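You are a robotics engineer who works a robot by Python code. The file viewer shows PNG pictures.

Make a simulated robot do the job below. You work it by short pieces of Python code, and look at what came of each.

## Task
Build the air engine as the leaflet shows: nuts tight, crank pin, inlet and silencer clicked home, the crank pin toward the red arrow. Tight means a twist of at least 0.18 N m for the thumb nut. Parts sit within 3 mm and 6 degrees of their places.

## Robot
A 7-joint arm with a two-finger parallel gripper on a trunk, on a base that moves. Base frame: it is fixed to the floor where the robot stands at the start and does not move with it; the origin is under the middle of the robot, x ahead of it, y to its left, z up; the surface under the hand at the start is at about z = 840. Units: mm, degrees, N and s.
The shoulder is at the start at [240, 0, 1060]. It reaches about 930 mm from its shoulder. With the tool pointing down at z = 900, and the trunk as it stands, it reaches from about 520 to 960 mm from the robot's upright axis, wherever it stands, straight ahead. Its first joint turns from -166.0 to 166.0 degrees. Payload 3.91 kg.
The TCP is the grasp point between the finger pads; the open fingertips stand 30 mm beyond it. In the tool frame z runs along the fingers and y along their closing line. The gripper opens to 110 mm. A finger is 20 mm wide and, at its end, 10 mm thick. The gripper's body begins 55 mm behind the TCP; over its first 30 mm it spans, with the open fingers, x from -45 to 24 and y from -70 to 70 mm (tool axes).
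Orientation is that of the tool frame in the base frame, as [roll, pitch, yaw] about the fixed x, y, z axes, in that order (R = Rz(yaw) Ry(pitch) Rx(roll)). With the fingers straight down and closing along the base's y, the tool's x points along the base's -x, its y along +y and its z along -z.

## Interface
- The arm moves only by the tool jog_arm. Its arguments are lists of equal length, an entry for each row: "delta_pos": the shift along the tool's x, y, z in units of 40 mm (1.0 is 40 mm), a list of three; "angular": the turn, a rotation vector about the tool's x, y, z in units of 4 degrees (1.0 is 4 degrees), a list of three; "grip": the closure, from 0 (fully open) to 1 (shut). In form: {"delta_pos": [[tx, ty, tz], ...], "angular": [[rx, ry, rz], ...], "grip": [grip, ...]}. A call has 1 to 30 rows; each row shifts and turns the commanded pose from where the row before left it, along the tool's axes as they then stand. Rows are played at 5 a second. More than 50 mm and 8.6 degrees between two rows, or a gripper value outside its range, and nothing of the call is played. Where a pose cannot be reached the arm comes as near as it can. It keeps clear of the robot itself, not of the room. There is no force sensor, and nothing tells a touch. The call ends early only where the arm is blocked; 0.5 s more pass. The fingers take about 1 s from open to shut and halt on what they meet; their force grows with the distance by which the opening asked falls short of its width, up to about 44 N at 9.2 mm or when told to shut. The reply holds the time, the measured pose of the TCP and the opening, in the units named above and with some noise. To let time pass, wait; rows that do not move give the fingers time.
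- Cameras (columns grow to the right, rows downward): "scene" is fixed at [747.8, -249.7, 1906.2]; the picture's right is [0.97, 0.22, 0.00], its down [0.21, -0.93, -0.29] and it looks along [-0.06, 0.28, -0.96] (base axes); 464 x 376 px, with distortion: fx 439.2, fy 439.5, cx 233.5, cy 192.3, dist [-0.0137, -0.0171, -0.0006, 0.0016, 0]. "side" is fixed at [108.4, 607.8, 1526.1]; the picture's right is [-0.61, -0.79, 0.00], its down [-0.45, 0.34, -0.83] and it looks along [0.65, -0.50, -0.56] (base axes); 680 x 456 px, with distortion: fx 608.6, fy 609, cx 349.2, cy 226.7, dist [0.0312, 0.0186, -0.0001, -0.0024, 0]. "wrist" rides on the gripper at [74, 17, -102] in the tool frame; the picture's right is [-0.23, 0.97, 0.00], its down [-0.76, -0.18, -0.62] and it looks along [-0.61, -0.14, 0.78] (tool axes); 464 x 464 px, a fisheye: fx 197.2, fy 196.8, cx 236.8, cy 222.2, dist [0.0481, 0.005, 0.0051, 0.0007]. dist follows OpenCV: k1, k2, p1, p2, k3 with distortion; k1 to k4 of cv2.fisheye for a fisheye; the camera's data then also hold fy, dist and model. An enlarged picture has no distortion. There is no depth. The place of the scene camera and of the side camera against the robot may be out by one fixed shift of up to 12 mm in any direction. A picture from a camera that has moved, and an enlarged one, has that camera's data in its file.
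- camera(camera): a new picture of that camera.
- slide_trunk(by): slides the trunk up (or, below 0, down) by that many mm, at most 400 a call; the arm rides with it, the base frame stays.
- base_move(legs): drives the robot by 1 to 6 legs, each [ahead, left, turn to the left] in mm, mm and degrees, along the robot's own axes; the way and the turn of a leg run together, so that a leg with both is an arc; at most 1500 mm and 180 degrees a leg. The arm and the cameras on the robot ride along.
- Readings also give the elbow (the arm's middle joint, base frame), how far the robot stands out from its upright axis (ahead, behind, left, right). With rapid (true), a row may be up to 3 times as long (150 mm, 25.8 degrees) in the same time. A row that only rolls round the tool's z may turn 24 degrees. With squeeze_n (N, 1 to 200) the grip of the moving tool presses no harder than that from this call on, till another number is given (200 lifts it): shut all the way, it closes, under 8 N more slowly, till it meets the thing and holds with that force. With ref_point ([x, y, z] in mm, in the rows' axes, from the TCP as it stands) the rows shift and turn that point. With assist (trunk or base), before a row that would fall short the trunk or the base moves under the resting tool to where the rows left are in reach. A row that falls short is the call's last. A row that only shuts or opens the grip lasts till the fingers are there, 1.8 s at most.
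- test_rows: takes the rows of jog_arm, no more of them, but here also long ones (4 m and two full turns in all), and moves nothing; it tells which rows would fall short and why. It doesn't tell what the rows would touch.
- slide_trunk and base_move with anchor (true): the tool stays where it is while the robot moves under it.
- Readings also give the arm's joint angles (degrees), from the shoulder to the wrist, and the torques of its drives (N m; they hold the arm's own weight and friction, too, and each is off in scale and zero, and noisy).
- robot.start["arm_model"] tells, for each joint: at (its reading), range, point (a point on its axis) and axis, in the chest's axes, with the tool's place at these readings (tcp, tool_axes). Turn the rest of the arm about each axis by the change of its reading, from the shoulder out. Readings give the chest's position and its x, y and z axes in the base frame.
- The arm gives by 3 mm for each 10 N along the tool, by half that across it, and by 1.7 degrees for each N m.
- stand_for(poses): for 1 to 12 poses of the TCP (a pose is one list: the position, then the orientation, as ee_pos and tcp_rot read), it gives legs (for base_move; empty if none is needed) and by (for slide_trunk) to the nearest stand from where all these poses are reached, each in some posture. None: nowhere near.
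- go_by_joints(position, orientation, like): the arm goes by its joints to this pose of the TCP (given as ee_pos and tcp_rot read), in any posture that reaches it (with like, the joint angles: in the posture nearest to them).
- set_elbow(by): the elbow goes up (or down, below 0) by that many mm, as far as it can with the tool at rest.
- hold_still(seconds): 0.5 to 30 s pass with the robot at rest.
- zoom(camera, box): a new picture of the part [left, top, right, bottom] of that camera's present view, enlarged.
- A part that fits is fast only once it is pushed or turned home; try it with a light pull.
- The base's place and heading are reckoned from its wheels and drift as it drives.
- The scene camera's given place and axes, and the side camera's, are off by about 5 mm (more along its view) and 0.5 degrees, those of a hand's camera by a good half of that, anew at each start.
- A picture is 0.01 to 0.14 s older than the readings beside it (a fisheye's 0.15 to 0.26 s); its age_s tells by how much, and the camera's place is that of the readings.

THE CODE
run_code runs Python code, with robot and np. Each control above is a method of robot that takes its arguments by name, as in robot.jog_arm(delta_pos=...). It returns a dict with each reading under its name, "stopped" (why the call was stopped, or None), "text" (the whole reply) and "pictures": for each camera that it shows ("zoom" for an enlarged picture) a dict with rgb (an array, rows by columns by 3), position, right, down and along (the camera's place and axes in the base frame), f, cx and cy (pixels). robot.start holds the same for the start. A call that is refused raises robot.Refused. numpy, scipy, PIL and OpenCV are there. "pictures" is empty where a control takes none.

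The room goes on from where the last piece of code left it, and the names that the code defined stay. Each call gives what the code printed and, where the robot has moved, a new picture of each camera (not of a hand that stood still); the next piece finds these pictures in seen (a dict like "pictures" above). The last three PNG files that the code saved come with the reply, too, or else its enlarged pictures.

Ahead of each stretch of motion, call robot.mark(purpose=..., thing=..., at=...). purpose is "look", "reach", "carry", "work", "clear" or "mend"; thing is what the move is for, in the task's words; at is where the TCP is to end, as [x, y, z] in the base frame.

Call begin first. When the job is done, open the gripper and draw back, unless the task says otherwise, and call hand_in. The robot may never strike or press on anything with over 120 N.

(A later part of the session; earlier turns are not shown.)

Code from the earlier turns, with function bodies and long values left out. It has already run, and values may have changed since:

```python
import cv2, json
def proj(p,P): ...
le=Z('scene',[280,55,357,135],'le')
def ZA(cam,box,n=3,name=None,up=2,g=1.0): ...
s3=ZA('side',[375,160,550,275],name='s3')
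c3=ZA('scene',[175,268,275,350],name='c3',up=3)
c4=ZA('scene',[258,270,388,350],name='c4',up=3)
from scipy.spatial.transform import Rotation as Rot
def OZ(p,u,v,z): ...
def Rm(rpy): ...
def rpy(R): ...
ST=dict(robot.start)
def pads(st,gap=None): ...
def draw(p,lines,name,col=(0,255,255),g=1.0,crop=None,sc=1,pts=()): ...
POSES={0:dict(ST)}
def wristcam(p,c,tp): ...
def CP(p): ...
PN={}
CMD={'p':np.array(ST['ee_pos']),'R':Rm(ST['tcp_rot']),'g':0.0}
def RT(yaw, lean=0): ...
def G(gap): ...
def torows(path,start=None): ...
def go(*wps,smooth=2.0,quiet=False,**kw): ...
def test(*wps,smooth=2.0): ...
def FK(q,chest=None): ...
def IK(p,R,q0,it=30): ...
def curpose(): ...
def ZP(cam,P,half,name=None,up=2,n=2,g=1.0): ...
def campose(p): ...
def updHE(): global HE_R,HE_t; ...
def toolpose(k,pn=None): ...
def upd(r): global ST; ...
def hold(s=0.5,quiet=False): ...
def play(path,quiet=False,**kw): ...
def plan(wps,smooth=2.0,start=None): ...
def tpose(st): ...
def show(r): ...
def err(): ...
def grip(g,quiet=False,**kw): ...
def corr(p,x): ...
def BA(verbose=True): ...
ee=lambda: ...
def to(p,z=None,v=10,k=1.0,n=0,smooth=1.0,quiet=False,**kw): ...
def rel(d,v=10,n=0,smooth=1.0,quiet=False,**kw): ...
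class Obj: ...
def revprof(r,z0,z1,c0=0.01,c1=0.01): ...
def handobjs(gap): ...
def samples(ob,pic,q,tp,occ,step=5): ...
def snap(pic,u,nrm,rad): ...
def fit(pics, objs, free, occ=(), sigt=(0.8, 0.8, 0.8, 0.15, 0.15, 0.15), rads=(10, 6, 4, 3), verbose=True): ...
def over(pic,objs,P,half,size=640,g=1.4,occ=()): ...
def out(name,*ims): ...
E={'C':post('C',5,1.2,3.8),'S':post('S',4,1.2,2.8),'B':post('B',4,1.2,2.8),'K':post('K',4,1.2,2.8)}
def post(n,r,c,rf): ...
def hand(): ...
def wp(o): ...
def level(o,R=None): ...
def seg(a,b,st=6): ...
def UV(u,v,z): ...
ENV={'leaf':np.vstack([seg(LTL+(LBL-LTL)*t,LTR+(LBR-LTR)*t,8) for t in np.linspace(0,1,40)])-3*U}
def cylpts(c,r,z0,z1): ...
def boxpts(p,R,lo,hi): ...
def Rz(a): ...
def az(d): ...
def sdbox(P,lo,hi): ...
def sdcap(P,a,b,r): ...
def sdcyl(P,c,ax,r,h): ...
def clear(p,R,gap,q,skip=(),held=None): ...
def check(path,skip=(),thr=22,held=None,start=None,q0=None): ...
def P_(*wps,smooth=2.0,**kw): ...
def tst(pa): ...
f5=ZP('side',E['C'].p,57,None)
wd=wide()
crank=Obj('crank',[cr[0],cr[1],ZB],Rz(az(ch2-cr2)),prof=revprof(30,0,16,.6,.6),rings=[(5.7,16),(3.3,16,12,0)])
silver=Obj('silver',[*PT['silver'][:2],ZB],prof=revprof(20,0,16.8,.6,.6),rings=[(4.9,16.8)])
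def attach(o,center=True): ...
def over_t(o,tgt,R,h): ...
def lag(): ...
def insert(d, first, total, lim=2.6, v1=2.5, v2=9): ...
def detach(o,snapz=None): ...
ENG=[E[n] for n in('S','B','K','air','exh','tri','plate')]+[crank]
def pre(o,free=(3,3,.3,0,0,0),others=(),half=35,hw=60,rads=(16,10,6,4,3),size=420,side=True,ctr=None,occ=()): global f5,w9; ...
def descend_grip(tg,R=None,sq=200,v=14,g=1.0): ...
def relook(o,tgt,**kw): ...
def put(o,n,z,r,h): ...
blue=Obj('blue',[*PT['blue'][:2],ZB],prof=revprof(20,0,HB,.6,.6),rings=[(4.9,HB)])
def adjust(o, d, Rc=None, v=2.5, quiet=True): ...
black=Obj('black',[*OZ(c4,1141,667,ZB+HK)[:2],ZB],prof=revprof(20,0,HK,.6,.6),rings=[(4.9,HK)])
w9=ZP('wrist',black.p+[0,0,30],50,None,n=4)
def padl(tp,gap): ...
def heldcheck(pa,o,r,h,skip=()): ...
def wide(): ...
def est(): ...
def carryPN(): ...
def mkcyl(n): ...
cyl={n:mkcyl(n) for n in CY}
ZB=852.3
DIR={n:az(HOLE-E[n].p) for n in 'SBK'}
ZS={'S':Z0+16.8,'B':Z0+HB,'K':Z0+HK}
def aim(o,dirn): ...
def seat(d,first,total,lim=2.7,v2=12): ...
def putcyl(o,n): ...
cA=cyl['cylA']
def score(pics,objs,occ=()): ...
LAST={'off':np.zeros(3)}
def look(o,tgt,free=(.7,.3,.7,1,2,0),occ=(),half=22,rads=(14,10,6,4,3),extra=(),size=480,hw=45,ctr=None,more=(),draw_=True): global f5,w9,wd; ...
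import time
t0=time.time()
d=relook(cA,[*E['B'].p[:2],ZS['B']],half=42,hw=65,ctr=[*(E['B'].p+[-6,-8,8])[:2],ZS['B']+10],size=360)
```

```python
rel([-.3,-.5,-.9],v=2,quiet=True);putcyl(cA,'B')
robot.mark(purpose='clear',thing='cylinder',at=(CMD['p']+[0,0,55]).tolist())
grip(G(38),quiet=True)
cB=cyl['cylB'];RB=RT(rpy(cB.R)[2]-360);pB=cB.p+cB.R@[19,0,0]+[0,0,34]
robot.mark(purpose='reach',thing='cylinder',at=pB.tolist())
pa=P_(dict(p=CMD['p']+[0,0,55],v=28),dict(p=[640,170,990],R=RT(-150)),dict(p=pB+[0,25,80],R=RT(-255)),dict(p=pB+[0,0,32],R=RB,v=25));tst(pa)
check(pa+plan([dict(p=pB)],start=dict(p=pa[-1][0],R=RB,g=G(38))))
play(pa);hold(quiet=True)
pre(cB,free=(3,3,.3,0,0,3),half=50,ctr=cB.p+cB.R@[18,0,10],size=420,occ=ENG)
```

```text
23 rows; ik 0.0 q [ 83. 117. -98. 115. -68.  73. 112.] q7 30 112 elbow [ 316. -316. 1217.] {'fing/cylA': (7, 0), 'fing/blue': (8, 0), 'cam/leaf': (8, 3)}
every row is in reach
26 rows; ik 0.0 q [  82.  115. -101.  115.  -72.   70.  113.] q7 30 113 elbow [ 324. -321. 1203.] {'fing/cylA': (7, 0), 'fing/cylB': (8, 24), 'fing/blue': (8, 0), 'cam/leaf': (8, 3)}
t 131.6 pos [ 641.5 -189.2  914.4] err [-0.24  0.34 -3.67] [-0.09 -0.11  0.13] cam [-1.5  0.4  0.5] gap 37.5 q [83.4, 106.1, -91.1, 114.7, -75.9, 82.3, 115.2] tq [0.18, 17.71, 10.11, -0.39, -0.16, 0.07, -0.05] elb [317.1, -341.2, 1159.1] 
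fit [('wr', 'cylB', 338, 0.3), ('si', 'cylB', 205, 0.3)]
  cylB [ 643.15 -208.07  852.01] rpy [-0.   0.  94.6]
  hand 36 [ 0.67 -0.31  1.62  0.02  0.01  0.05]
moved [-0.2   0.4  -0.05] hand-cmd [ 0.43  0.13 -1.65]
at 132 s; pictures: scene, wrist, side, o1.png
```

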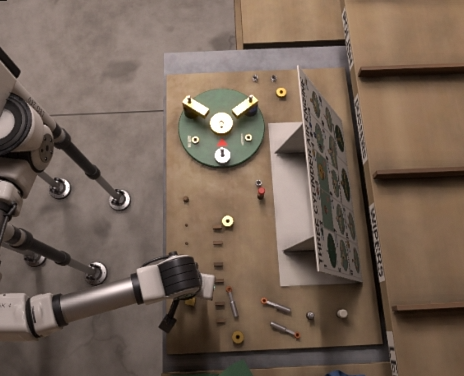

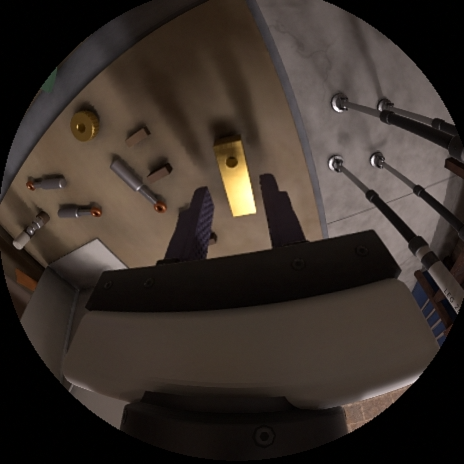

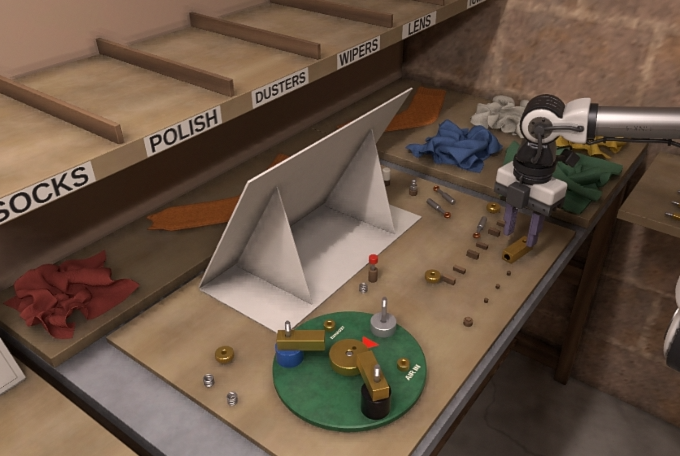

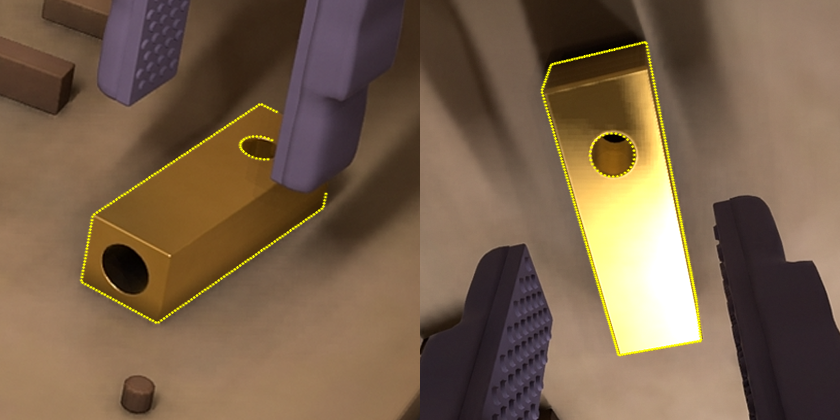

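```python
_check=check
def P_(*wps,smooth=2.0,minc=10,**kw):
    pa=plan(wps,smooth);check(pa,**kw)
    q=np.array(ST['joint angles'])
    for p,R,g in pa:
        q,e=IK(p,R,q);c=clear(p,R,110*(1-g) if g<.999 else ST['finger_gap'],q,kw.get('skip',()))
        bad={k:v for k,v in c.items() if v<(minc if k[0]!='fing' else 1)}
        if bad or e>3: raise RuntimeError('path too close: %s ik %.1f'%(bad,e))
    return pa
ll=ZA('scene',[280,55,357,135],n=1,up=1);print('leaflet shift',cv2.phaseCorrelate(le['rgb'][20:300,110:350].mean(2).astype(np.float32),ll['rgb'][20:300,110:350].mean(2).astype(np.float32)))
RB=RT(rpy(cB.R)[2]);pB=cB.p+cB.R@[19,0,0]+[0,0,34]
descend_grip(pB,R=RB);attach(cB)
Rp=aim(cB,DIR['S']);tg=over_t(cB,E['S'].p,Rp,6)
pa=P_(dict(p=CMD['p']+[0,5,50],v=28),dict(p=[tg[0],tg[1]-110,tg[2]+14],R=Rp),dict(p=tg+[0,0,10],v=36),dict(p=tg,v=4.5),held=([-33,-11,14],[35,11,34]),skip=['S'])
pb=plan([dict(p=over_t(cB,[*E['S'].p[:2],ZS['S']],Rp,0))],start=dict(p=pa[-1][0],R=Rp,g=1));check(pa+pb,skip=['S']);tst(pa+pb)
robot.mark(purpose='carry',thing='cylinder',at=pb[-1][0].tolist())
play(pa);hold(quiet=True)
d=look(cB,E['S'].p,free=(1.5,.3,1,1,1,1),half=42,hw=65,rads=(18,12,8,5,3),ctr=E['S'].p+[-3,10,8],size=420)
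```

```text
leaflet shift ((0.04848695530471048, -0.06106768973623389), 0.7900413274765015)
t 134.0 pos [ 642.  -189.3  884.3] err [ 0.6  -0.1  -2.54] [-0.18 -0.22 -0.01] cam [-1.6  0.3 -0.1] gap 21.6 q [82.8, 104.2, -94.6, 115.4, -79.2, 79.9, 116.4] tq [0.08, 18.36, 10.07, -0.77, -0.13, 0.05, -0.04] elb [317.9, -342.1, 1144.7] 
cylB in hand [18.64  0.   32.47]
15 rows; ik 0.0 q [ 39. 117. -88. 118. -65.  79. 151.] q7 116 151 elbow [ 511. -176. 1223.] {}
19 rows; ik 0.0 q [ 38. 114. -94. 120. -71.  75. 153.] q7 116 153 elbow [ 524. -175. 1202.] {'fing/silver': (2, 18)}
every row is in reach
t 137.3 pos [627.  162.7 964.2] err [ 0.39  0.28 -1.77] [-0.04 -0.22 -0.29] cam [-1.2  0.1  1.5] gap 21.6 q [38.8, 110.2, -84.8, 117.7, -69.8, 85.2, 153.4] tq [0.71, 16.73, 10.12, -1.13, -0.14, 0.04, -0.12] elb [523.5, -185.0, 1185.5] 
cylB in hand [18.04  0.17 33.33] world [632.01 145.17 931.23] axis [0. 0. 1.] yaw 105.6 to target [-0.33 -0.69 -3.72] | hand-cmd [ 0.68  0.44 -1.57] scores [np.float64(0.78), np.float64(0.78), np.float64(0.78)] [0.8  0.74 0.8 ]
at 138 s; pictures: scene, wrist, side, o1.png
```

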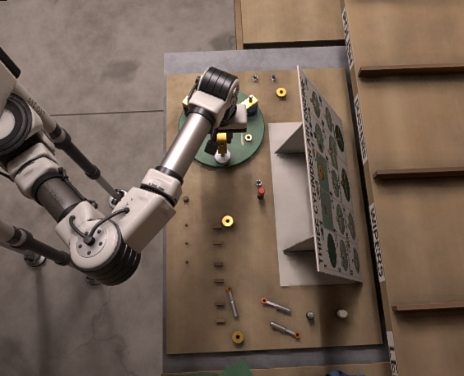

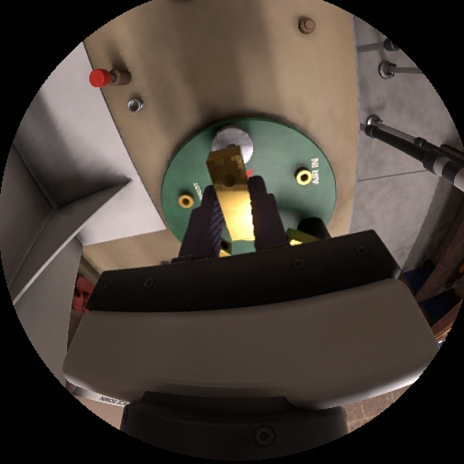

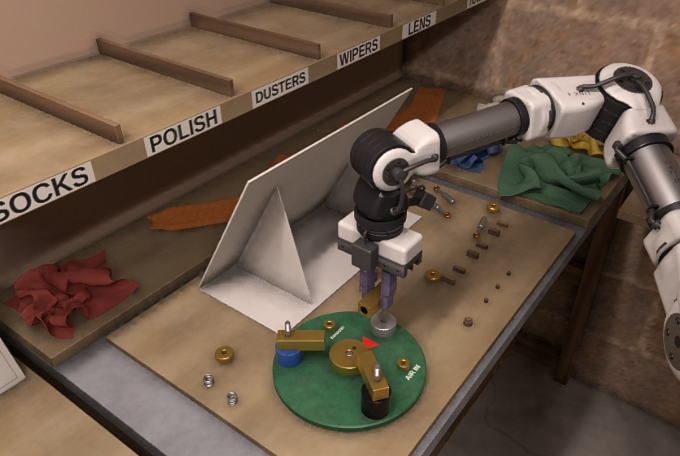

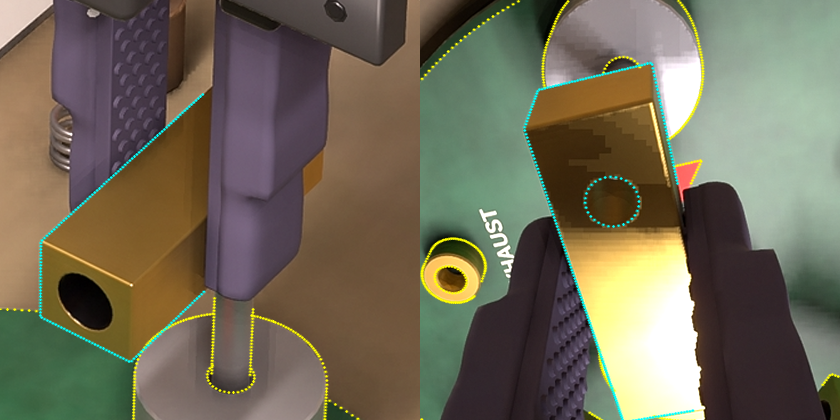

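```python
adjust(cB,np.array([d[0]*.9,d[1]*.9,d[2]+1.2]))
d=relook(cB,E['S'].p,half=42,hw=65,ctr=E['S'].p+[-3,10,8],draw_=False)
if np.linalg.norm(d[:2])<1.4:
    ok=seat(d,5.5,E['S'].p[2]-ZS['S'])
    d=relook(cB,[*E['S'].p[:2],ZS['S']],half=42,hw=65,ctr=[*(E['S'].p+[-3,10,8])[:2],ZS['S']+10],size=360)
```

```text
cylB in hand [18.04  0.18 33.35] world [632.03 144.62 929.43] axis [-0.  0.  1.] yaw 105.6 to target [-0.36 -0.14 -1.93] | hand-cmd [ 1.01  0.52 -0.82] scores [np.float64(0.8), np.float64(0.8), np.float64(0.8)] [0.82 0.78 0.79]
t 140.6 pos [625.3 162.4 953.3] err [-0.66  0.75 -1.91] [-0.07 -0.12 -0.19] cam [-1.4  0.1  0.9] gap 21.6 q [38.7, 108.7, -85.6, 118.4, -71.5, 85.0, 154.0] tq [0.09, 17.33, 10.13, -1.08, -0.06, 0.11, -0.03] elb [525.8, -184.8, 1176.2] 
lag [-1.44  0.35 -1.16]
t 142.0 pos [626.5 161.7 915.4] err [ 0.54  0.05 -0.98] [-0.04 -0.22 -0.29] cam [-1.5  0.9  0.4] gap 21.6 q [38.1, 106.6, -90.2, 119.8, -75.7, 81.8, 155.1] tq [-0.28, 18.14, 10.0, -0.76, -0.14, 0.18, -0.04] elb [534.1, -186.5, 1165.2] 
lag [-0.29  0.3  -0.59]
cylB in hand [18.02  0.15 33.41] world [631.37 144.23 882.8 ] axis [-0.  0.  1.] yaw 105.6 to target [0.31 0.24 0.  ] | hand-cmd [ 0.65  0.18 -0.29] scores [np.float64(0.72), np.float64(0.72), np.float64(0.72)] [0.77 0.75 0.65]
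at 142 s; pictures: scene, wrist, side, o1.png
```

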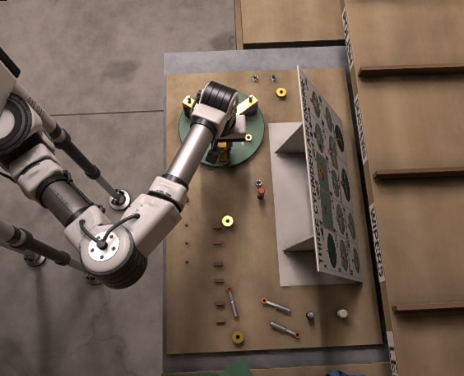

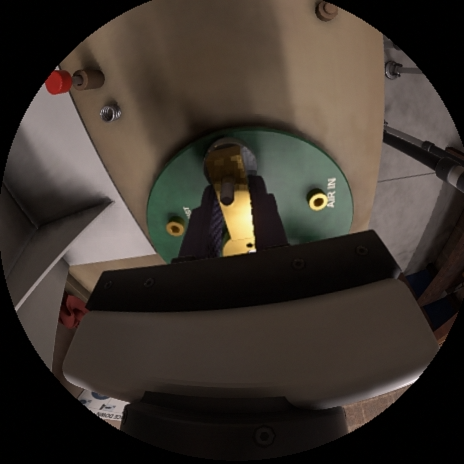

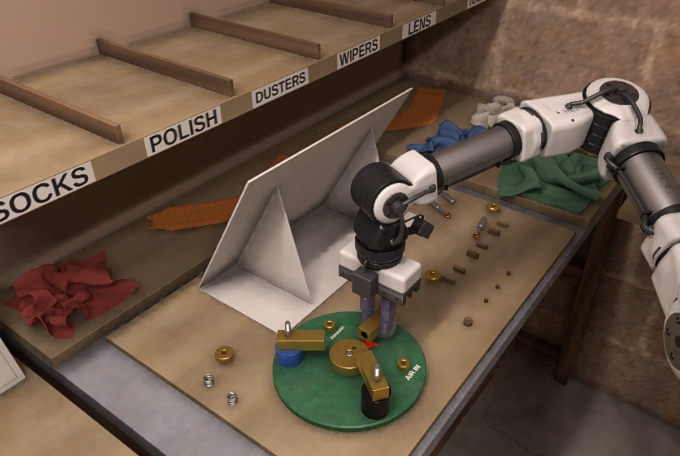

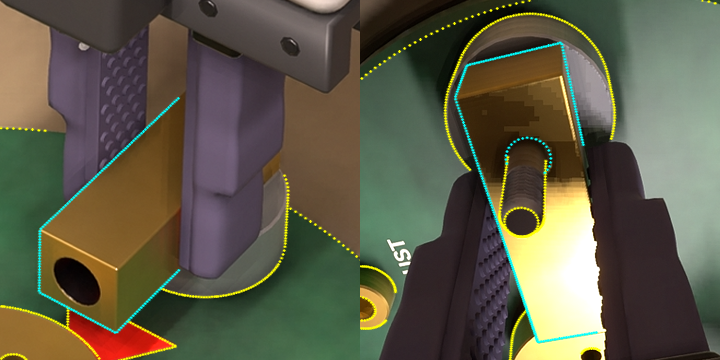

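```python
putcyl(cB,'S')
zc=ZB+6
e1_=OZ(c3,741,296,zc+2.5);a1=OZ(c3,789,465,zc);b1=OZ(c3,841,678,zc);print(np.linalg.norm((a1-e1_)[:2]),np.linalg.norm((b1-e1_)[:2]),az(b1-e1_))
e2_=OZ(c4,62,476,zc+2.5);b2=OZ(c4,340,588,zc);e3_=OZ(c4,417,844,zc+2.5);b3=OZ(c4,138,719,zc);print(np.linalg.norm((b2-e2_)[:2]),az(b2-e2_),np.linalg.norm((b3-e3_)[:2]),az(b3-e3_))
RY=Rot.from_euler('y',90,degrees=True).as_matrix()
def mkpis(n,e,a,L0=30,L1=68):
    eye=Obj('eye',[0,0,0],prof=revprof(7,-2.5,2.5,.6,.6),rings=[(3.9,2.5)])
    rod=Obj('rod',[0,0,0],box=([6,-3,-2.4],[L0,3,2.4]))
    body=Obj('body',[0,0,0],RY,prof=revprof(6,L0,L1,.8,1.2))
    return Obj(n,[e[0],e[1],zc],Rz(a),parts=[eye,rod,body])
pis=[mkpis('p1',e1_,az(b1-e1_)),mkpis('p2',e2_,az(b2-e2_)),mkpis('p3',e3_,az(b3-e3_))]
s6=ZA('side',[410,165,524,241],up=2);s6['cam']='side';s6['hand']=False
fit([c3,c4,s6],pis,{o:(1,1,.5,3,1.5,1.5) for o in pis},sigt=None,rads=(6,4,3))
out('o1',over(c3,pis,pis[0].p+pis[0].R@[30,0,0],42,700),over(s6,pis,pis[1].p+pis[1].R@[30,-10,0],48,700,g=1.7))
```

```text
28.596288376765724 63.86841108817364 -61.39264785670709
63.902436238840814 -7.93433453187275 63.40382830241541 169.88453631331743
fit [('sc', 'p1', 376, 1.4), ('sc', 'p2', 167, 0.8), ('sc', 'p3', 81, 1.5), ('sc', 'p2', 322, 1.1), ('sc', 'p3', 339, 1.0), ('si', 'p1', 307, 1.8), ('si', 'p2', 332, 1.2), ('si', 'p3', 323, 1.3)]
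  p1 [ 722.   -169.07  858.06] rpy [  0.8   1.1 -61.2]
  p2 [ 808.45 -176.36  858.13] rpy [ 2.2  0.8 -7.8]
  p3 [ 897.78 -232.81  858.19] rpy [ -0.3   0.6 170. ]
at 142 s; pictures: o1.png
```

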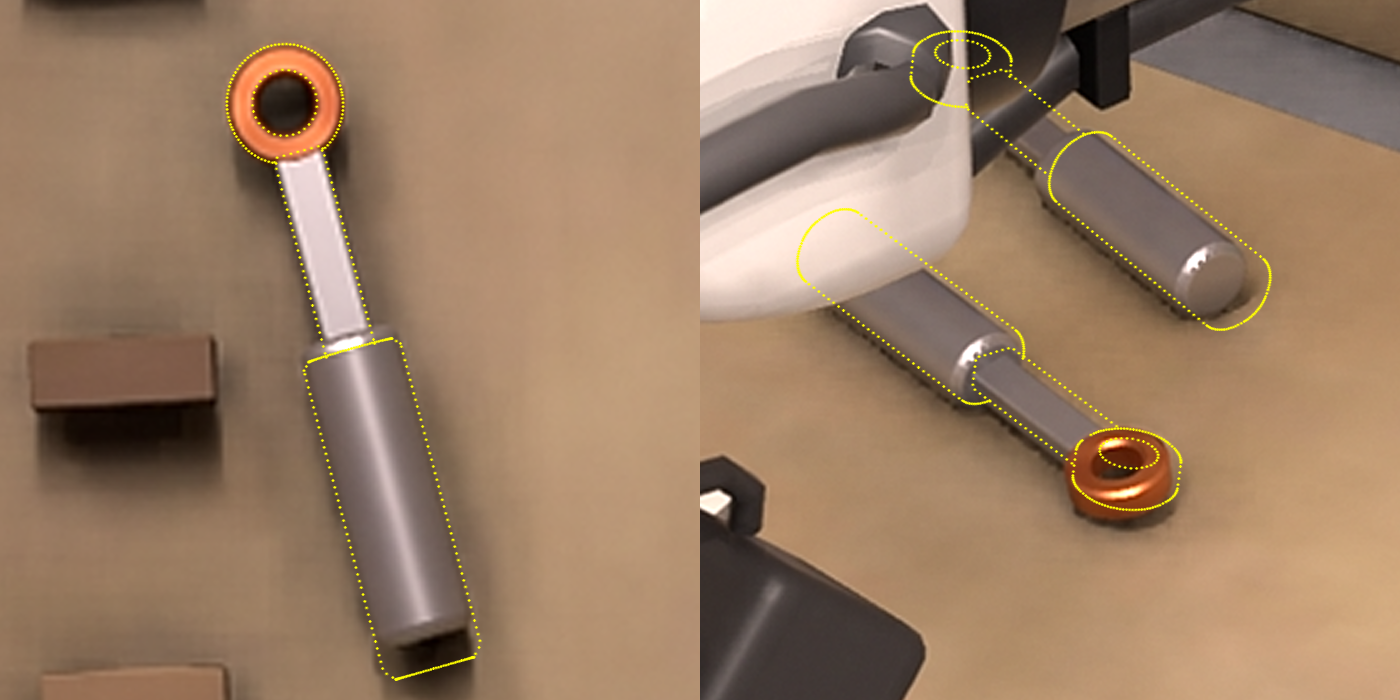

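```python
def mkpis(n,e,a,L0=28.3,L1=63.8):
    eye=Obj('eye',[0,0,0],prof=revprof(7,-3,3,.7,.7),rings=[(3.9,3)])
    rod=Obj('rod',[0,0,0],box=([6,-2.75,-2.4],[L0,2.75,2.4]))
    body=Obj('body',[0,0,0],RY,prof=revprof(5.95,L0,L1,1.0,1.2))
    return Obj(n,[e[0],e[1],zc],Rz(a),parts=[eye,rod,body])
pis=[mkpis('p1',e1_,az(b1-e1_)),mkpis('p2',e2_,az(b2-e2_)),mkpis('p3',e3_,az(b3-e3_))]
fit([c3,c4,s3],pis,{o:(1,1,.5,3,1.5,1.5) for o in pis},sigt=None,rads=(6,4,3))
for o in pis: ENV[o.name]=boxpts(o.p,o.R,[-7,-6,-6],[64,6,6])
p1=pis[0];R1=RT(rpy(p1.R)[2]+180);g1=np.array([*p1.p[:2],zc+26.3])
robot.mark(purpose='clear',thing='cylinder',at=(CMD['p']+[0,0,55]).tolist())
grip(G(38),quiet=True)
pa=P_(dict(p=CMD['p']+[0,0,55],v=28),dict(p=g1+[-8,30,75],R=R1,g=G(25)),dict(p=g1+[0,0,22],v=25))
check(pa+plan([dict(p=g1)],start=dict(p=pa[-1][0],R=R1,g=G(25))))
robot.mark(purpose='reach',thing='piston',at=g1.tolist())
play(pa);hold(quiet=True)
pre(p1,free=(3,3,.3,3,1,3),half=42,ctr=p1.p+p1.R@[28,0,0],size=640,hw=55)
```

```text
fit [('sc', 'p1', 364, 0.7), ('sc', 'p2', 179, 0.6), ('sc', 'p3', 73, 0.3), ('sc', 'p2', 326, 0.9), ('sc', 'p3', 330, 1.0), ('si', 'p1', 273, 0.7), ('si', 'p2', 288, 0.9), ('si', 'p3', 277, 0.8)]
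  p1 [ 722.11 -169.2   857.9 ] rpy [  0.2  -0.6 -61.1]
  p2 [ 808.42 -176.41  858.05] rpy [ 1.4 -0.5 -7.5]
  p3 [ 897.09 -232.66  858.24] rpy [ -0.6  -0.6 170.1]
14 rows; ik 0.0 q [ 70.  97. -89. 101. -83.  90.  92.] q7 92 154 elbow [ 395. -323. 1108.] {'fing/cylB': (7, 0), 'fing/silver': (7, 0)}
17 rows; ik 0.0 q [ 70.  96. -91. 101. -84.  88.  92.] q7 92 154 elbow [ 395. -324. 1097.] {'fing/p1': (6, 15), 'fing/cylB': (7, 0), 'fing/silver': (7, 0), 'fing/blk3': (10, 16)}
t 146.3 pos [ 720.4 -169.1  903.9] err [-1.71  0.1  -2.7 ] [ 0.04  0.14 -0.08] cam [-1.5 -0.3  0. ] gap 24.6 q [70.2, 97.9, -89.3, 101.0, -82.0, 89.2, 92.0] tq [-0.27, 20.59, 10.5, -0.25, -0.16, 0.05, -0.06] elb [396.9, -324.8, 1111.5] 
fit [('wr', 'p1', 470, 0.6), ('si', 'p1', 275, 0.8)]
  p1 [ 722.49 -166.98  857.74] rpy [ -0.7  -1.6 -61.4]
  hand 40 [ 0.32  1.36  0.26  0.03 -0.01  0.04]
moved [ 0.38  2.22 -0.16] hand-cmd [-1.39  1.66 -2.34]
at 147 s; pictures: scene, wrist, side, o1.png
```

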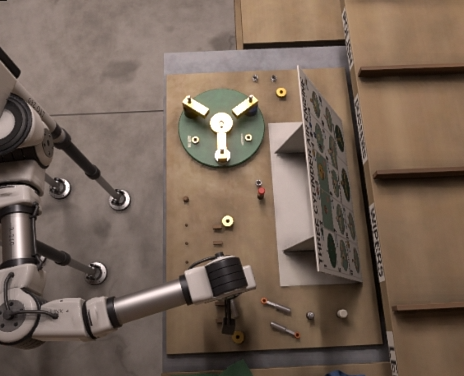

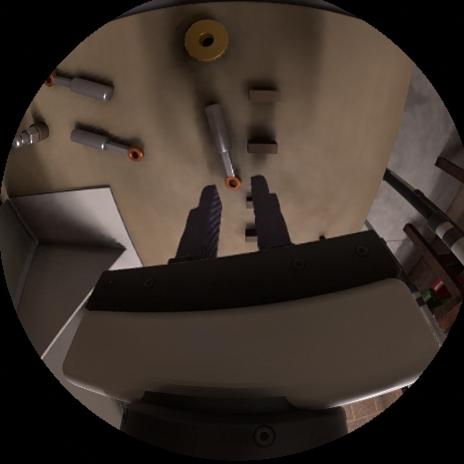

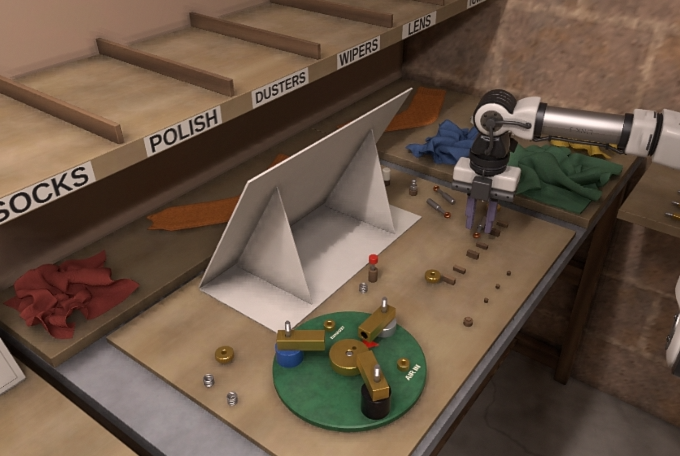

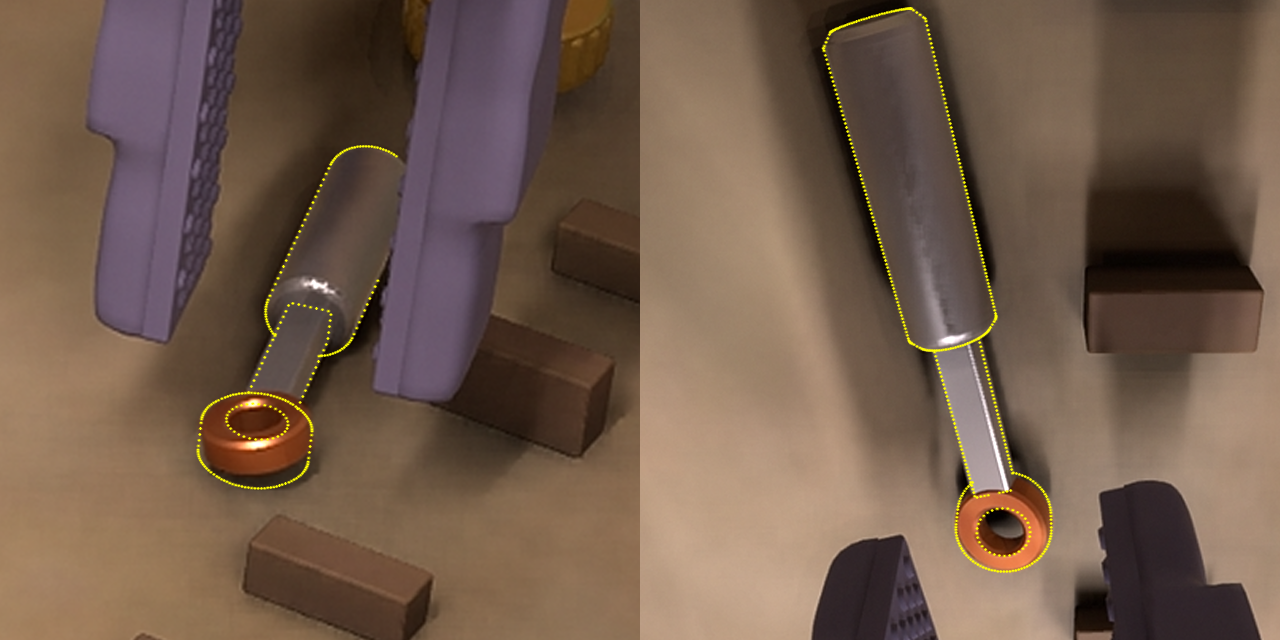

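```python
PS=dict(re=6.85,he=2.5,ri=3.9,wr=2.75,hr=2.2,L0=28.4,L1=63.6,rb=5.9)
def pparts(S):
    return [Obj('eye',[0,0,0],prof=revprof(S['re'],-S['he'],S['he'],.7,.7),rings=[(S['ri'],S['he'])]),Obj('rod',[0,0,0],box=([6,-S['wr'],-S['hr']],[S['L0'],S['wr'],S['hr']])),Obj('body',[0,0,0],RY,prof=revprof(S['rb'],S['L0'],S['L1'],1.0,1.2))]
for o in pis: o.parts=pparts(PS);o.R=Rz(rpy(o.R)[2]);o.p[2]=ZB+5.9
p1.p[:2]=[722.1,-169.2]
fit([c3,c4,s3],pis,{o:(1,1,.2,2,.1,1.5) for o in pis},sigt=None,rads=(4,3))
k=curpose();PN[k]=np.array([.3,-.6,.5,0,0,0])
w9=ZP('wrist',p1.p+p1.R@[30,0,0],55,None,n=4)
fit([w9],[p1],{},sigt=(2,2,2,.1,.1,.1),rads=(6,4,3))
out('o1',over(c3,pis,p1.p+p1.R@[30,0,0],40,760),over(w9,pis,p1.p+p1.R@[31,0,0],40,760,g=2))
out('o2',over(f5,pis,p1.p+p1.R@[20,0,0],24,600,g=1.7),over(s3,pis,pis[1].p+pis[1].R@[28,0,0],32,600,g=1.7))
```

```text
fit [('sc', 'p1', 366, 0.9), ('sc', 'p2', 167, 0.7), ('sc', 'p3', 72, 0.3), ('sc', 'p2', 313, 1.0), ('sc', 'p3', 334, 0.8), ('si', 'p1', 272, 0.5), ('si', 'p2', 284, 0.4), ('si', 'p3', 278, 1.1)]
  p1 [ 722.06 -169.01  858.25] rpy [ -0.3  -0.5 -61.2]
  p2 [ 808.29 -176.31  858.31] rpy [ 0.5  0.1 -7.9]
  p3 [ 896.89 -232.68  858.31] rpy [  0.1   0.  170.1]
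fit [('wr', 'p1', 471, 1.0)]
  hand 40 [ 0.05 -0.78  0.54  0.01  0.    0.02]
at 147 s; pictures: o1.png, o2.png
```

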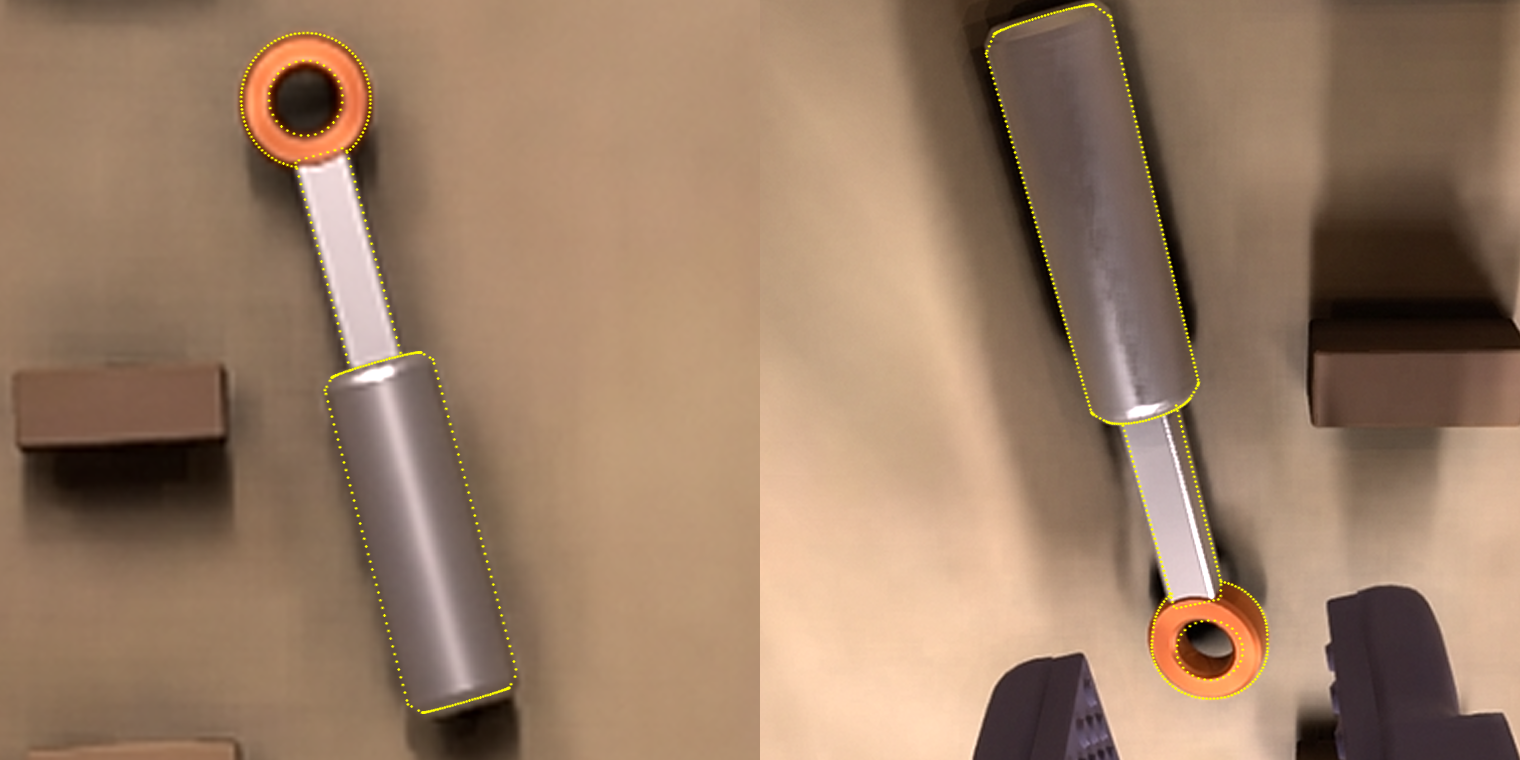

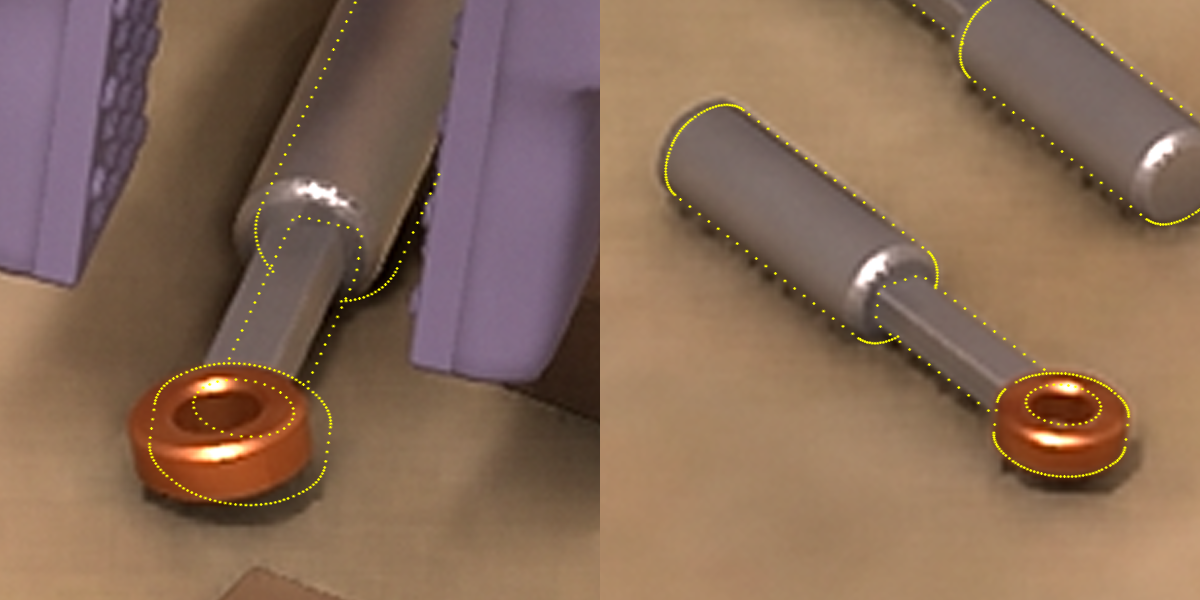

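```python
PS.update(rb=6.0,L1=64.0,L0=28.3)
for o in pis: o.parts=pparts(PS);o.p[2]=ZB+6
def Rx(a): return Rot.from_euler('x',a,degrees=True).as_matrix()
def refit_pis(o,pics,rolls=(-24,-12,0,12,24)):
    k=pics[0]['pose'];p0=o.p.copy();y0=rpy(o.R)[2];pn=PN[k].copy();res=[]
    for r_ in rolls:
        o.R=Rz(y0)@Rx(r_);o.p=p0+Rz(y0)@[0,-6*np.radians(r_),0];PN[k]=pn.copy()
        fit(pics,[o],{o:(1.5,1.5,.1,5,5,1.5)},sigt=(1.5,1.5,1.5,.12,.12,.12),rads=(10,6,4,3),verbose=False)
        res.append((score(pics,[o]).mean(),o.p.copy(),o.R.copy(),PN[k].copy()))
    print([(round(float(r_[0]),2),rpy(r_[2]).round(1).tolist()) for r_ in res])
    _,o.p,o.R,PN[k]=max(res,key=lambda r_:r_[0]);print(o.p,rpy(o.R),'hand-cmd',hand()[0]-CMD['p'])
f5=ZP('side',p1.p+p1.R@[25,0,0],57,None,n=4);PN[k]=np.array([.3,.8,.5,0,0,0])
refit_pis(p1,[w9,f5])
out('o1',over(f5,[p1],p1.p+p1.R@[20,0,0],24,600,g=1.7),over(w9,[p1],p1.p+p1.R@[14,0,0],24,600,g=2))
c9=ZP('scene',[850,-205,860],45,None,up=2);c9['hand']=False
out('o2',over(c9,pis[1:],[850,-205,858],75,640))
```

```text
[(0.57, [-17.5, -0.2, -61.4]), (0.77, [-13.3, -0.1, -61.3]), (0.7, [-10.4, -0.1, -61.3]), (0.29, [10.7, -0.2, -60.8]), (0.19, [21.1, -1.3, -61.1])]
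[ 723.12 -167.88  858.3 ] [-13.3   -0.12 -61.29] hand-cmd [-0.95  1.3  -2.9 ]
at 147 s; pictures: o1.png, o2.png
```

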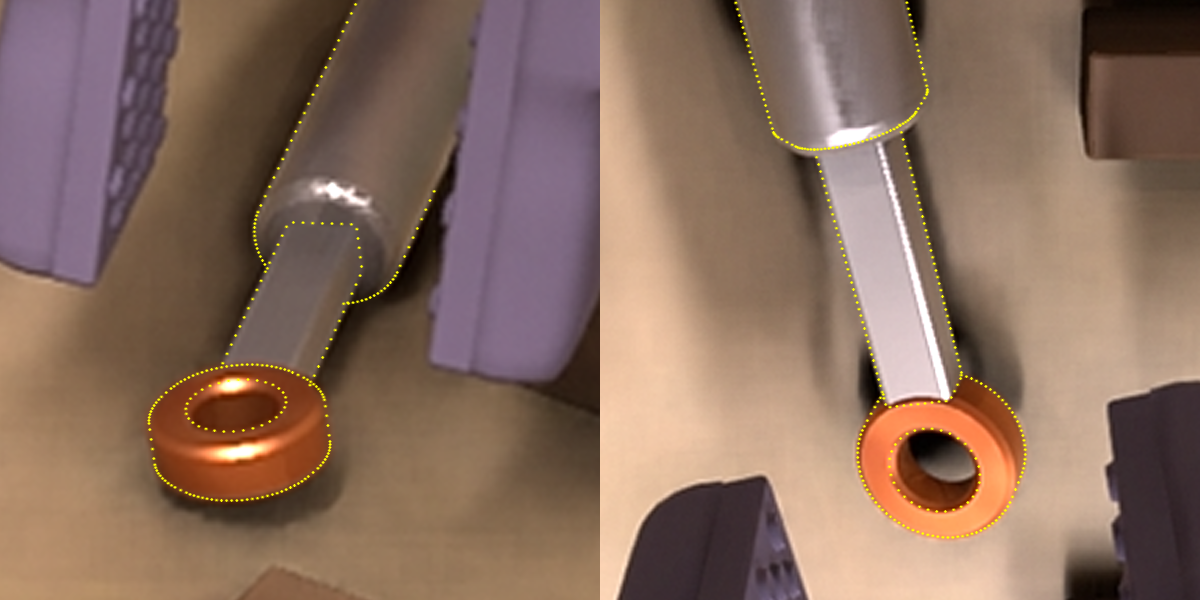

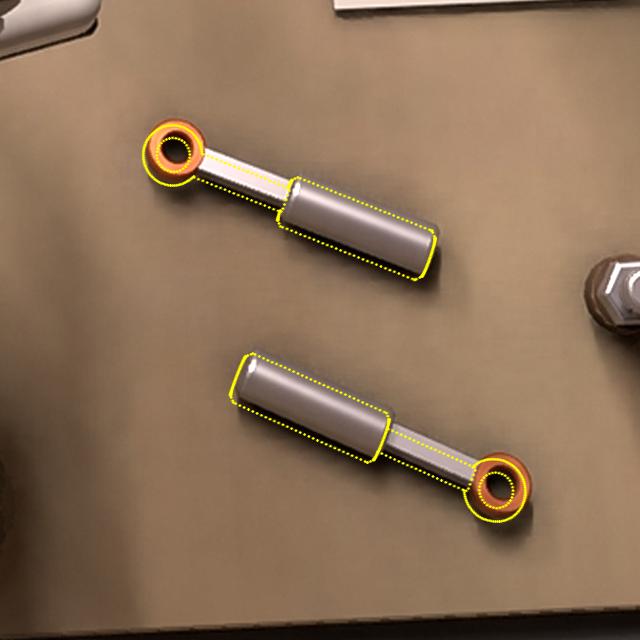

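```python
def pgrasp(o,h=2.3,frac=.8,flip=False):
    r_,_,y=rpy(o.R);R=Rz(y)@Rx(r_*frac)@Rz(0 if flip else 180)@np.diag([-1.,1,-1]);return o.p-R[:,2]*(30-h),R
g1,R1=pgrasp(p1);print(g1,rpy(R1))
off=hand()[0]-CMD['p']
go(dict(p=g1-off*[.8,.8,.9]+[0,0,5],R=R1,g=G(20),v=10,w=5),dict(p=g1-off*[.8,.8,.9],v=4),smooth=1.5);hold(quiet=True)
def pcheck(o,off):
    global w9,f5
    k=carryPN();w9=ZP('wrist',o.p+o.R@[30,0,0],55,None,n=3);f5=ZP('side',o.p+o.R@[20,0,0],57,None)
    res=[]
    for st in (CMD['p']+off,est()[0],CMD['p']):
        PN[k]=np.r_[st-tpose(ST)[0],0,0,0];fit([w9],[o],{},sigt=(2,2,2,.12,.12,.12),rads=(14,10,6,4,3),verbose=False);res.append((score([w9],[o]).mean(),PN[k].copy()))
    PN[k]=max(res,key=lambda r_:r_[0])[1];tp=hand();print([round(float(r_[0]),2) for r_ in res],'hand-cmd',tp[0]-CMD['p'],'eye in hand',tp[1].T@(o.p-tp[0]))
    fo=Obj('pads',[0,0,0],polys=[[[-10,s*(ST['finger_gap']/2+.8),10],[-10,s*(ST['finger_gap']/2+.8),30],[10,s*(ST['finger_gap']/2+.8),30],[10,s*(ST['finger_gap']/2+.8),10]] for s in(-1,1)],tool=True)
    a=over(f5,[o],o.p,22,480,g=1.7);A=f5['A']
    for L in padl(tp,ST['finger_gap']): cv2.polylines(a,[np.round((proj(CP(f5),L)@A[:,:2].T+A[:,2])*16).astype(np.int32)],False,(0,255,255),1,cv2.LINE_AA,4)
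    out('o1',a,over(w9,[o],o.p+o.R@[28,0,0],42,480,g=2))
pcheck(p1,off)
```

```text
[ 727.6  -165.43  885.52] [169.36   0.   -61.29]
t 148.1 pos [ 727.  -165.8  886.8] err [-1.36  0.66 -1.33] [ 0.29 -0.11  0.09] cam [-0.9  0.6  0.5] gap 19.6 q [63.0, 98.9, -94.3, 94.2, -80.9, 95.5, 91.7] tq [0.56, 21.62, 10.21, 0.26, -0.23, 0.25, 0.01] elb [431.6, -300.6, 1114.4] 
[0.53, 0.24, 0.63] hand-cmd [ 0.05  0.35 -1.23] eye in hand [-0.9   0.29 29.12]
at 149 s; pictures: scene, wrist, side, o1.png
```

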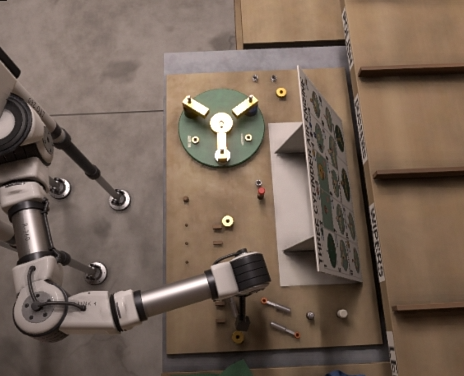

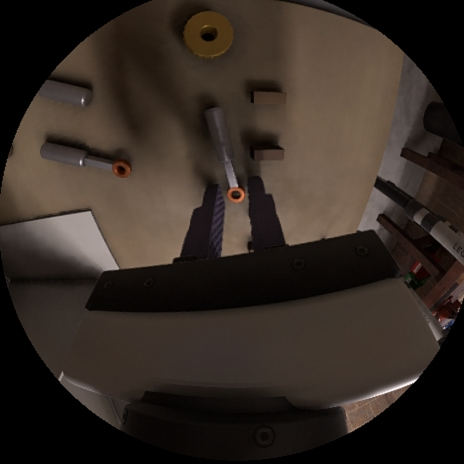

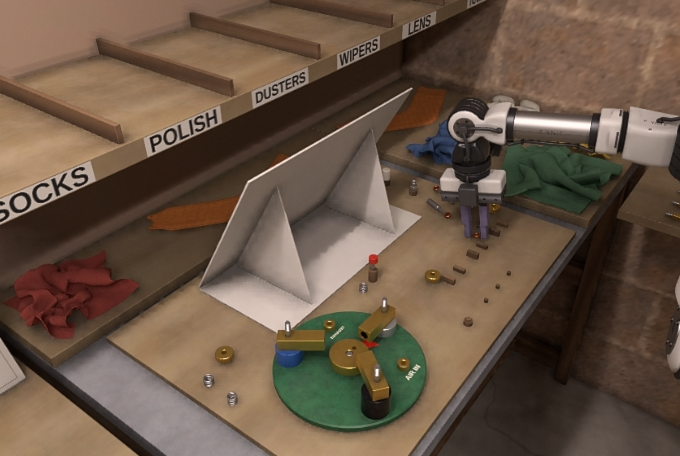

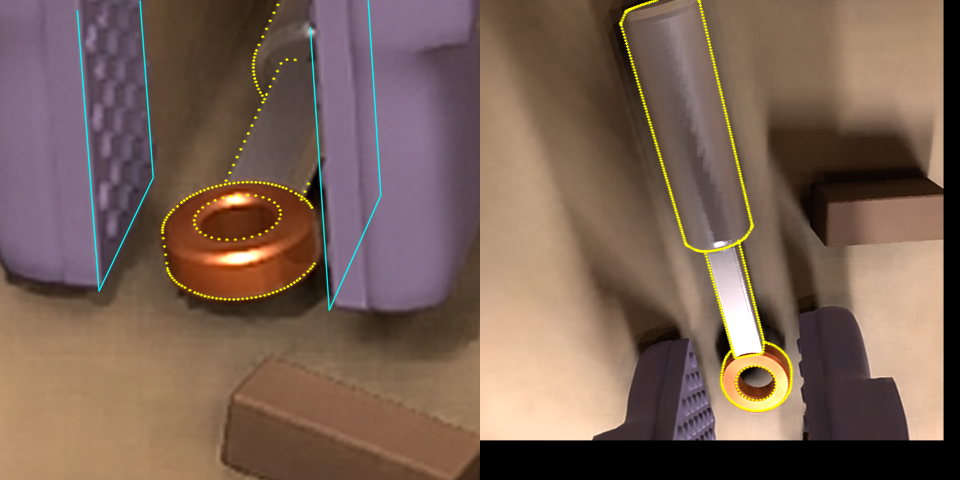

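```python
tp=hand();rel(tp[1]@[-.4,.25,1.7],v=2,quiet=True);grip(1.0);hold(quiet=True)
k=carryPN();wA=ZP('wrist',p1.p+p1.R@[30,0,0],55,None,n=3);fA=ZP('side',p1.p+p1.R@[20,0,0],57,None)
PN[k]=np.r_[CMD['p']+[0,.3,-1]-tpose(ST)[0],0,0,0]
tp=hand();p1.p=tp[1].T@(p1.p-tp[0]);p1.R=tp[1].T@p1.R;p1.tool=True;p1.p[1]=0;ENV.pop('p1')
fit([wA,fA],[p1],{p1:(1,.3,1,4,.3,2)},sigt=(1.5,1.5,1.5,.12,.12,.12),rads=(12,8,5,3))
print(wp(p1)[0],rpy(wp(p1)[1]),score([wA,fA],[p1]))
out('o1',over(fA,[p1],wp(p1)[0],22,480,g=1.7),over(wA,[p1],wp(p1)[0]+wp(p1)[1]@[28,0,0],42,480,g=2))
```

```text
t 150.1 pos [ 725.5 -167.4  884.7] err [-2.19 -1.03 -1.81] [0.1  0.24 0.09] cam [-1.7  0.5  0.6] gap 12.0 q [62.9, 98.9, -94.5, 94.0, -80.9, 95.7, 91.5] tq [-0.17, 21.98, 9.47, 0.34, -0.15, 0.19, -0.01] elb [434.3, -302.0, 1110.5] 
fit [('wr', 'p1', 448, 0.5), ('si', 'p1', 107, 0.7)]
  p1 [-1.    0.15 27.96] rpy [-179.5    0.4   -1.1]
  hand 42 [ 1.68  0.84  0.92 -0.02 -0.02 -0.01]
[ 721.94 -168.2   858.19] [-10.26  -0.03 -60.02] [0.69 0.8 ]
at 151 s; pictures: scene, wrist, side, o1.png
```

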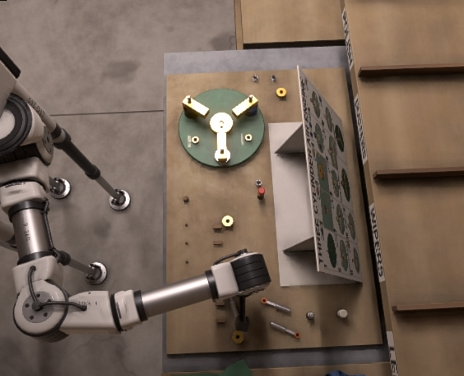

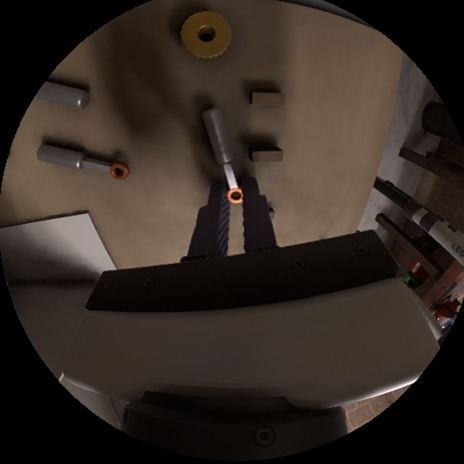

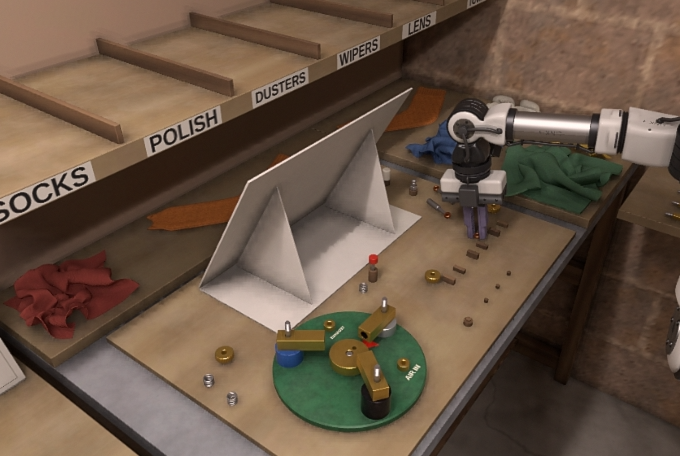

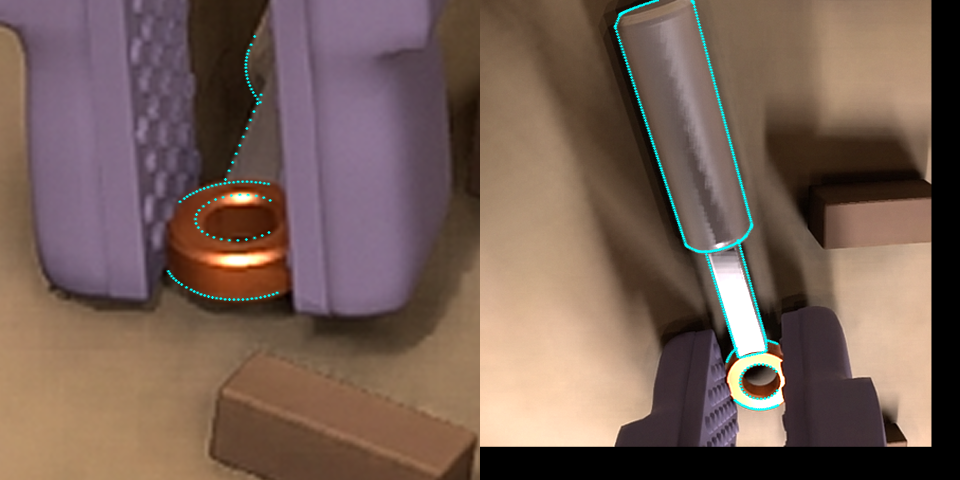

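```python
a_=np.linspace(0,2*np.pi,33)
for o in cyl.values(): o.polys=[np.stack([51.85+0*a_,6.9*np.cos(a_),10+6.9*np.sin(a_)],1)]
def engine_pics():
    a=ZA('side',[270,290,420,420],n=3,up=2);a['cam']='side';a['hand']=False
    b=ZA('side',[305,300,419,376],n=3,up=2);b['cam']='side';b['hand']=False
    c=ZA('scene',[180,92,264,168],n=3,up=2);c['cam']='scene';c['hand']=False
    return a,b,c
ea,eb,ec=engine_pics()
fit([ea,eb,ec],ENG,{**{o:(.4,.4,.6,1,1,2) for o in cyl.values()},crank:(.3,.3,.3,0,0,3),silver:(.3,.3,.3,0,0,0),blue:(.3,.3,.3,0,0,0),black:(.3,.3,.3,0,0,0)},sigt=None,rads=(8,5,3))
out('o1',over(eb,ENG,E['C'].p+[8,-25,8],55,760),over(ec,ENG,E['C'].p+[0,0,10],105,760,g=1))
```

```text
fit [('si', 'S', 114, 1.0), ('si', 'B', 116, 0.5), ('si', 'K', 116, 0.6), ('si', 'air', 140, 0.5), ('si', 'exh', 142, 0.5), ('si', 'tri', 34, 0.4), ('si', 'plate', 311, 0.5), ('si', 'crank', 211, 0.5), ('si', 'silver', 51, 0.4), ('si', 'blue', 81, 0.3), ('si', 'black', 105, 0.5), ('si', 'cylC', 205, 0.3), ('si', 'cylA', 236, 0.5), ('si', 'cylB', 209, 0.4), ('si', 'S', 48, 0.6), ('si', 'K', 121, 0.5), ('si', 'air', 150, 0.8), ('si', 'exh', 150, 0.7), ('si', 'tri', 58, 0.3), ('si', 'plate', 105, 0.5), ('si', 'crank', 281, 0.5), ('si', 'silver', 86, 0.2), ('si', 'cylC', 150, 0.3), ('si', 'cylA', 185, 0.5), ('si', 'cylB', 341, 0.5), ('sc', 'S', 95, 0.5), ('sc', 'B', 100, 0.5), ('sc', 'K', 101, 0.4), ('sc', 'air', 134, 1.1), ('sc', 'exh', 134, 0.9), ('sc', 'tri', 18, 0.4), ('sc', 'plate', 321, 0.2), ('sc', 'crank', 159, 0.6), ('sc', 'silver', 89, 0.6), ('sc', 'blue', 61, 0.6), ('sc', 'black', 69, 0.4), ('sc', 'cylC', 197, 0.4), ('sc', 'cylA', 198, 0.3), ('sc', 'cylB', 170, 0.5)]
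  cylA [668.81 292.82 891.82] rpy [   0.4    0.1 -127.7]
  cylB [631.49 144.47 882.71] rpy [ -0.2   0.3 105.6]
  cylC [521.67 250.33 900.39] rpy [  0.5  -0.1 -19.8]
  crank [607.87 229.49 869.83] rpy [  0.  -0. -74.]
  silver [631.68 144.68 865.78] rpy [-0.  0.  0.]
  blue [668.81 292.83 865.98] rpy [ 0. -0. -0.]
  black [522.09 250.88 865.81] rpy [-0.  0.  0.]
at 151 s; pictures: o1.png
```

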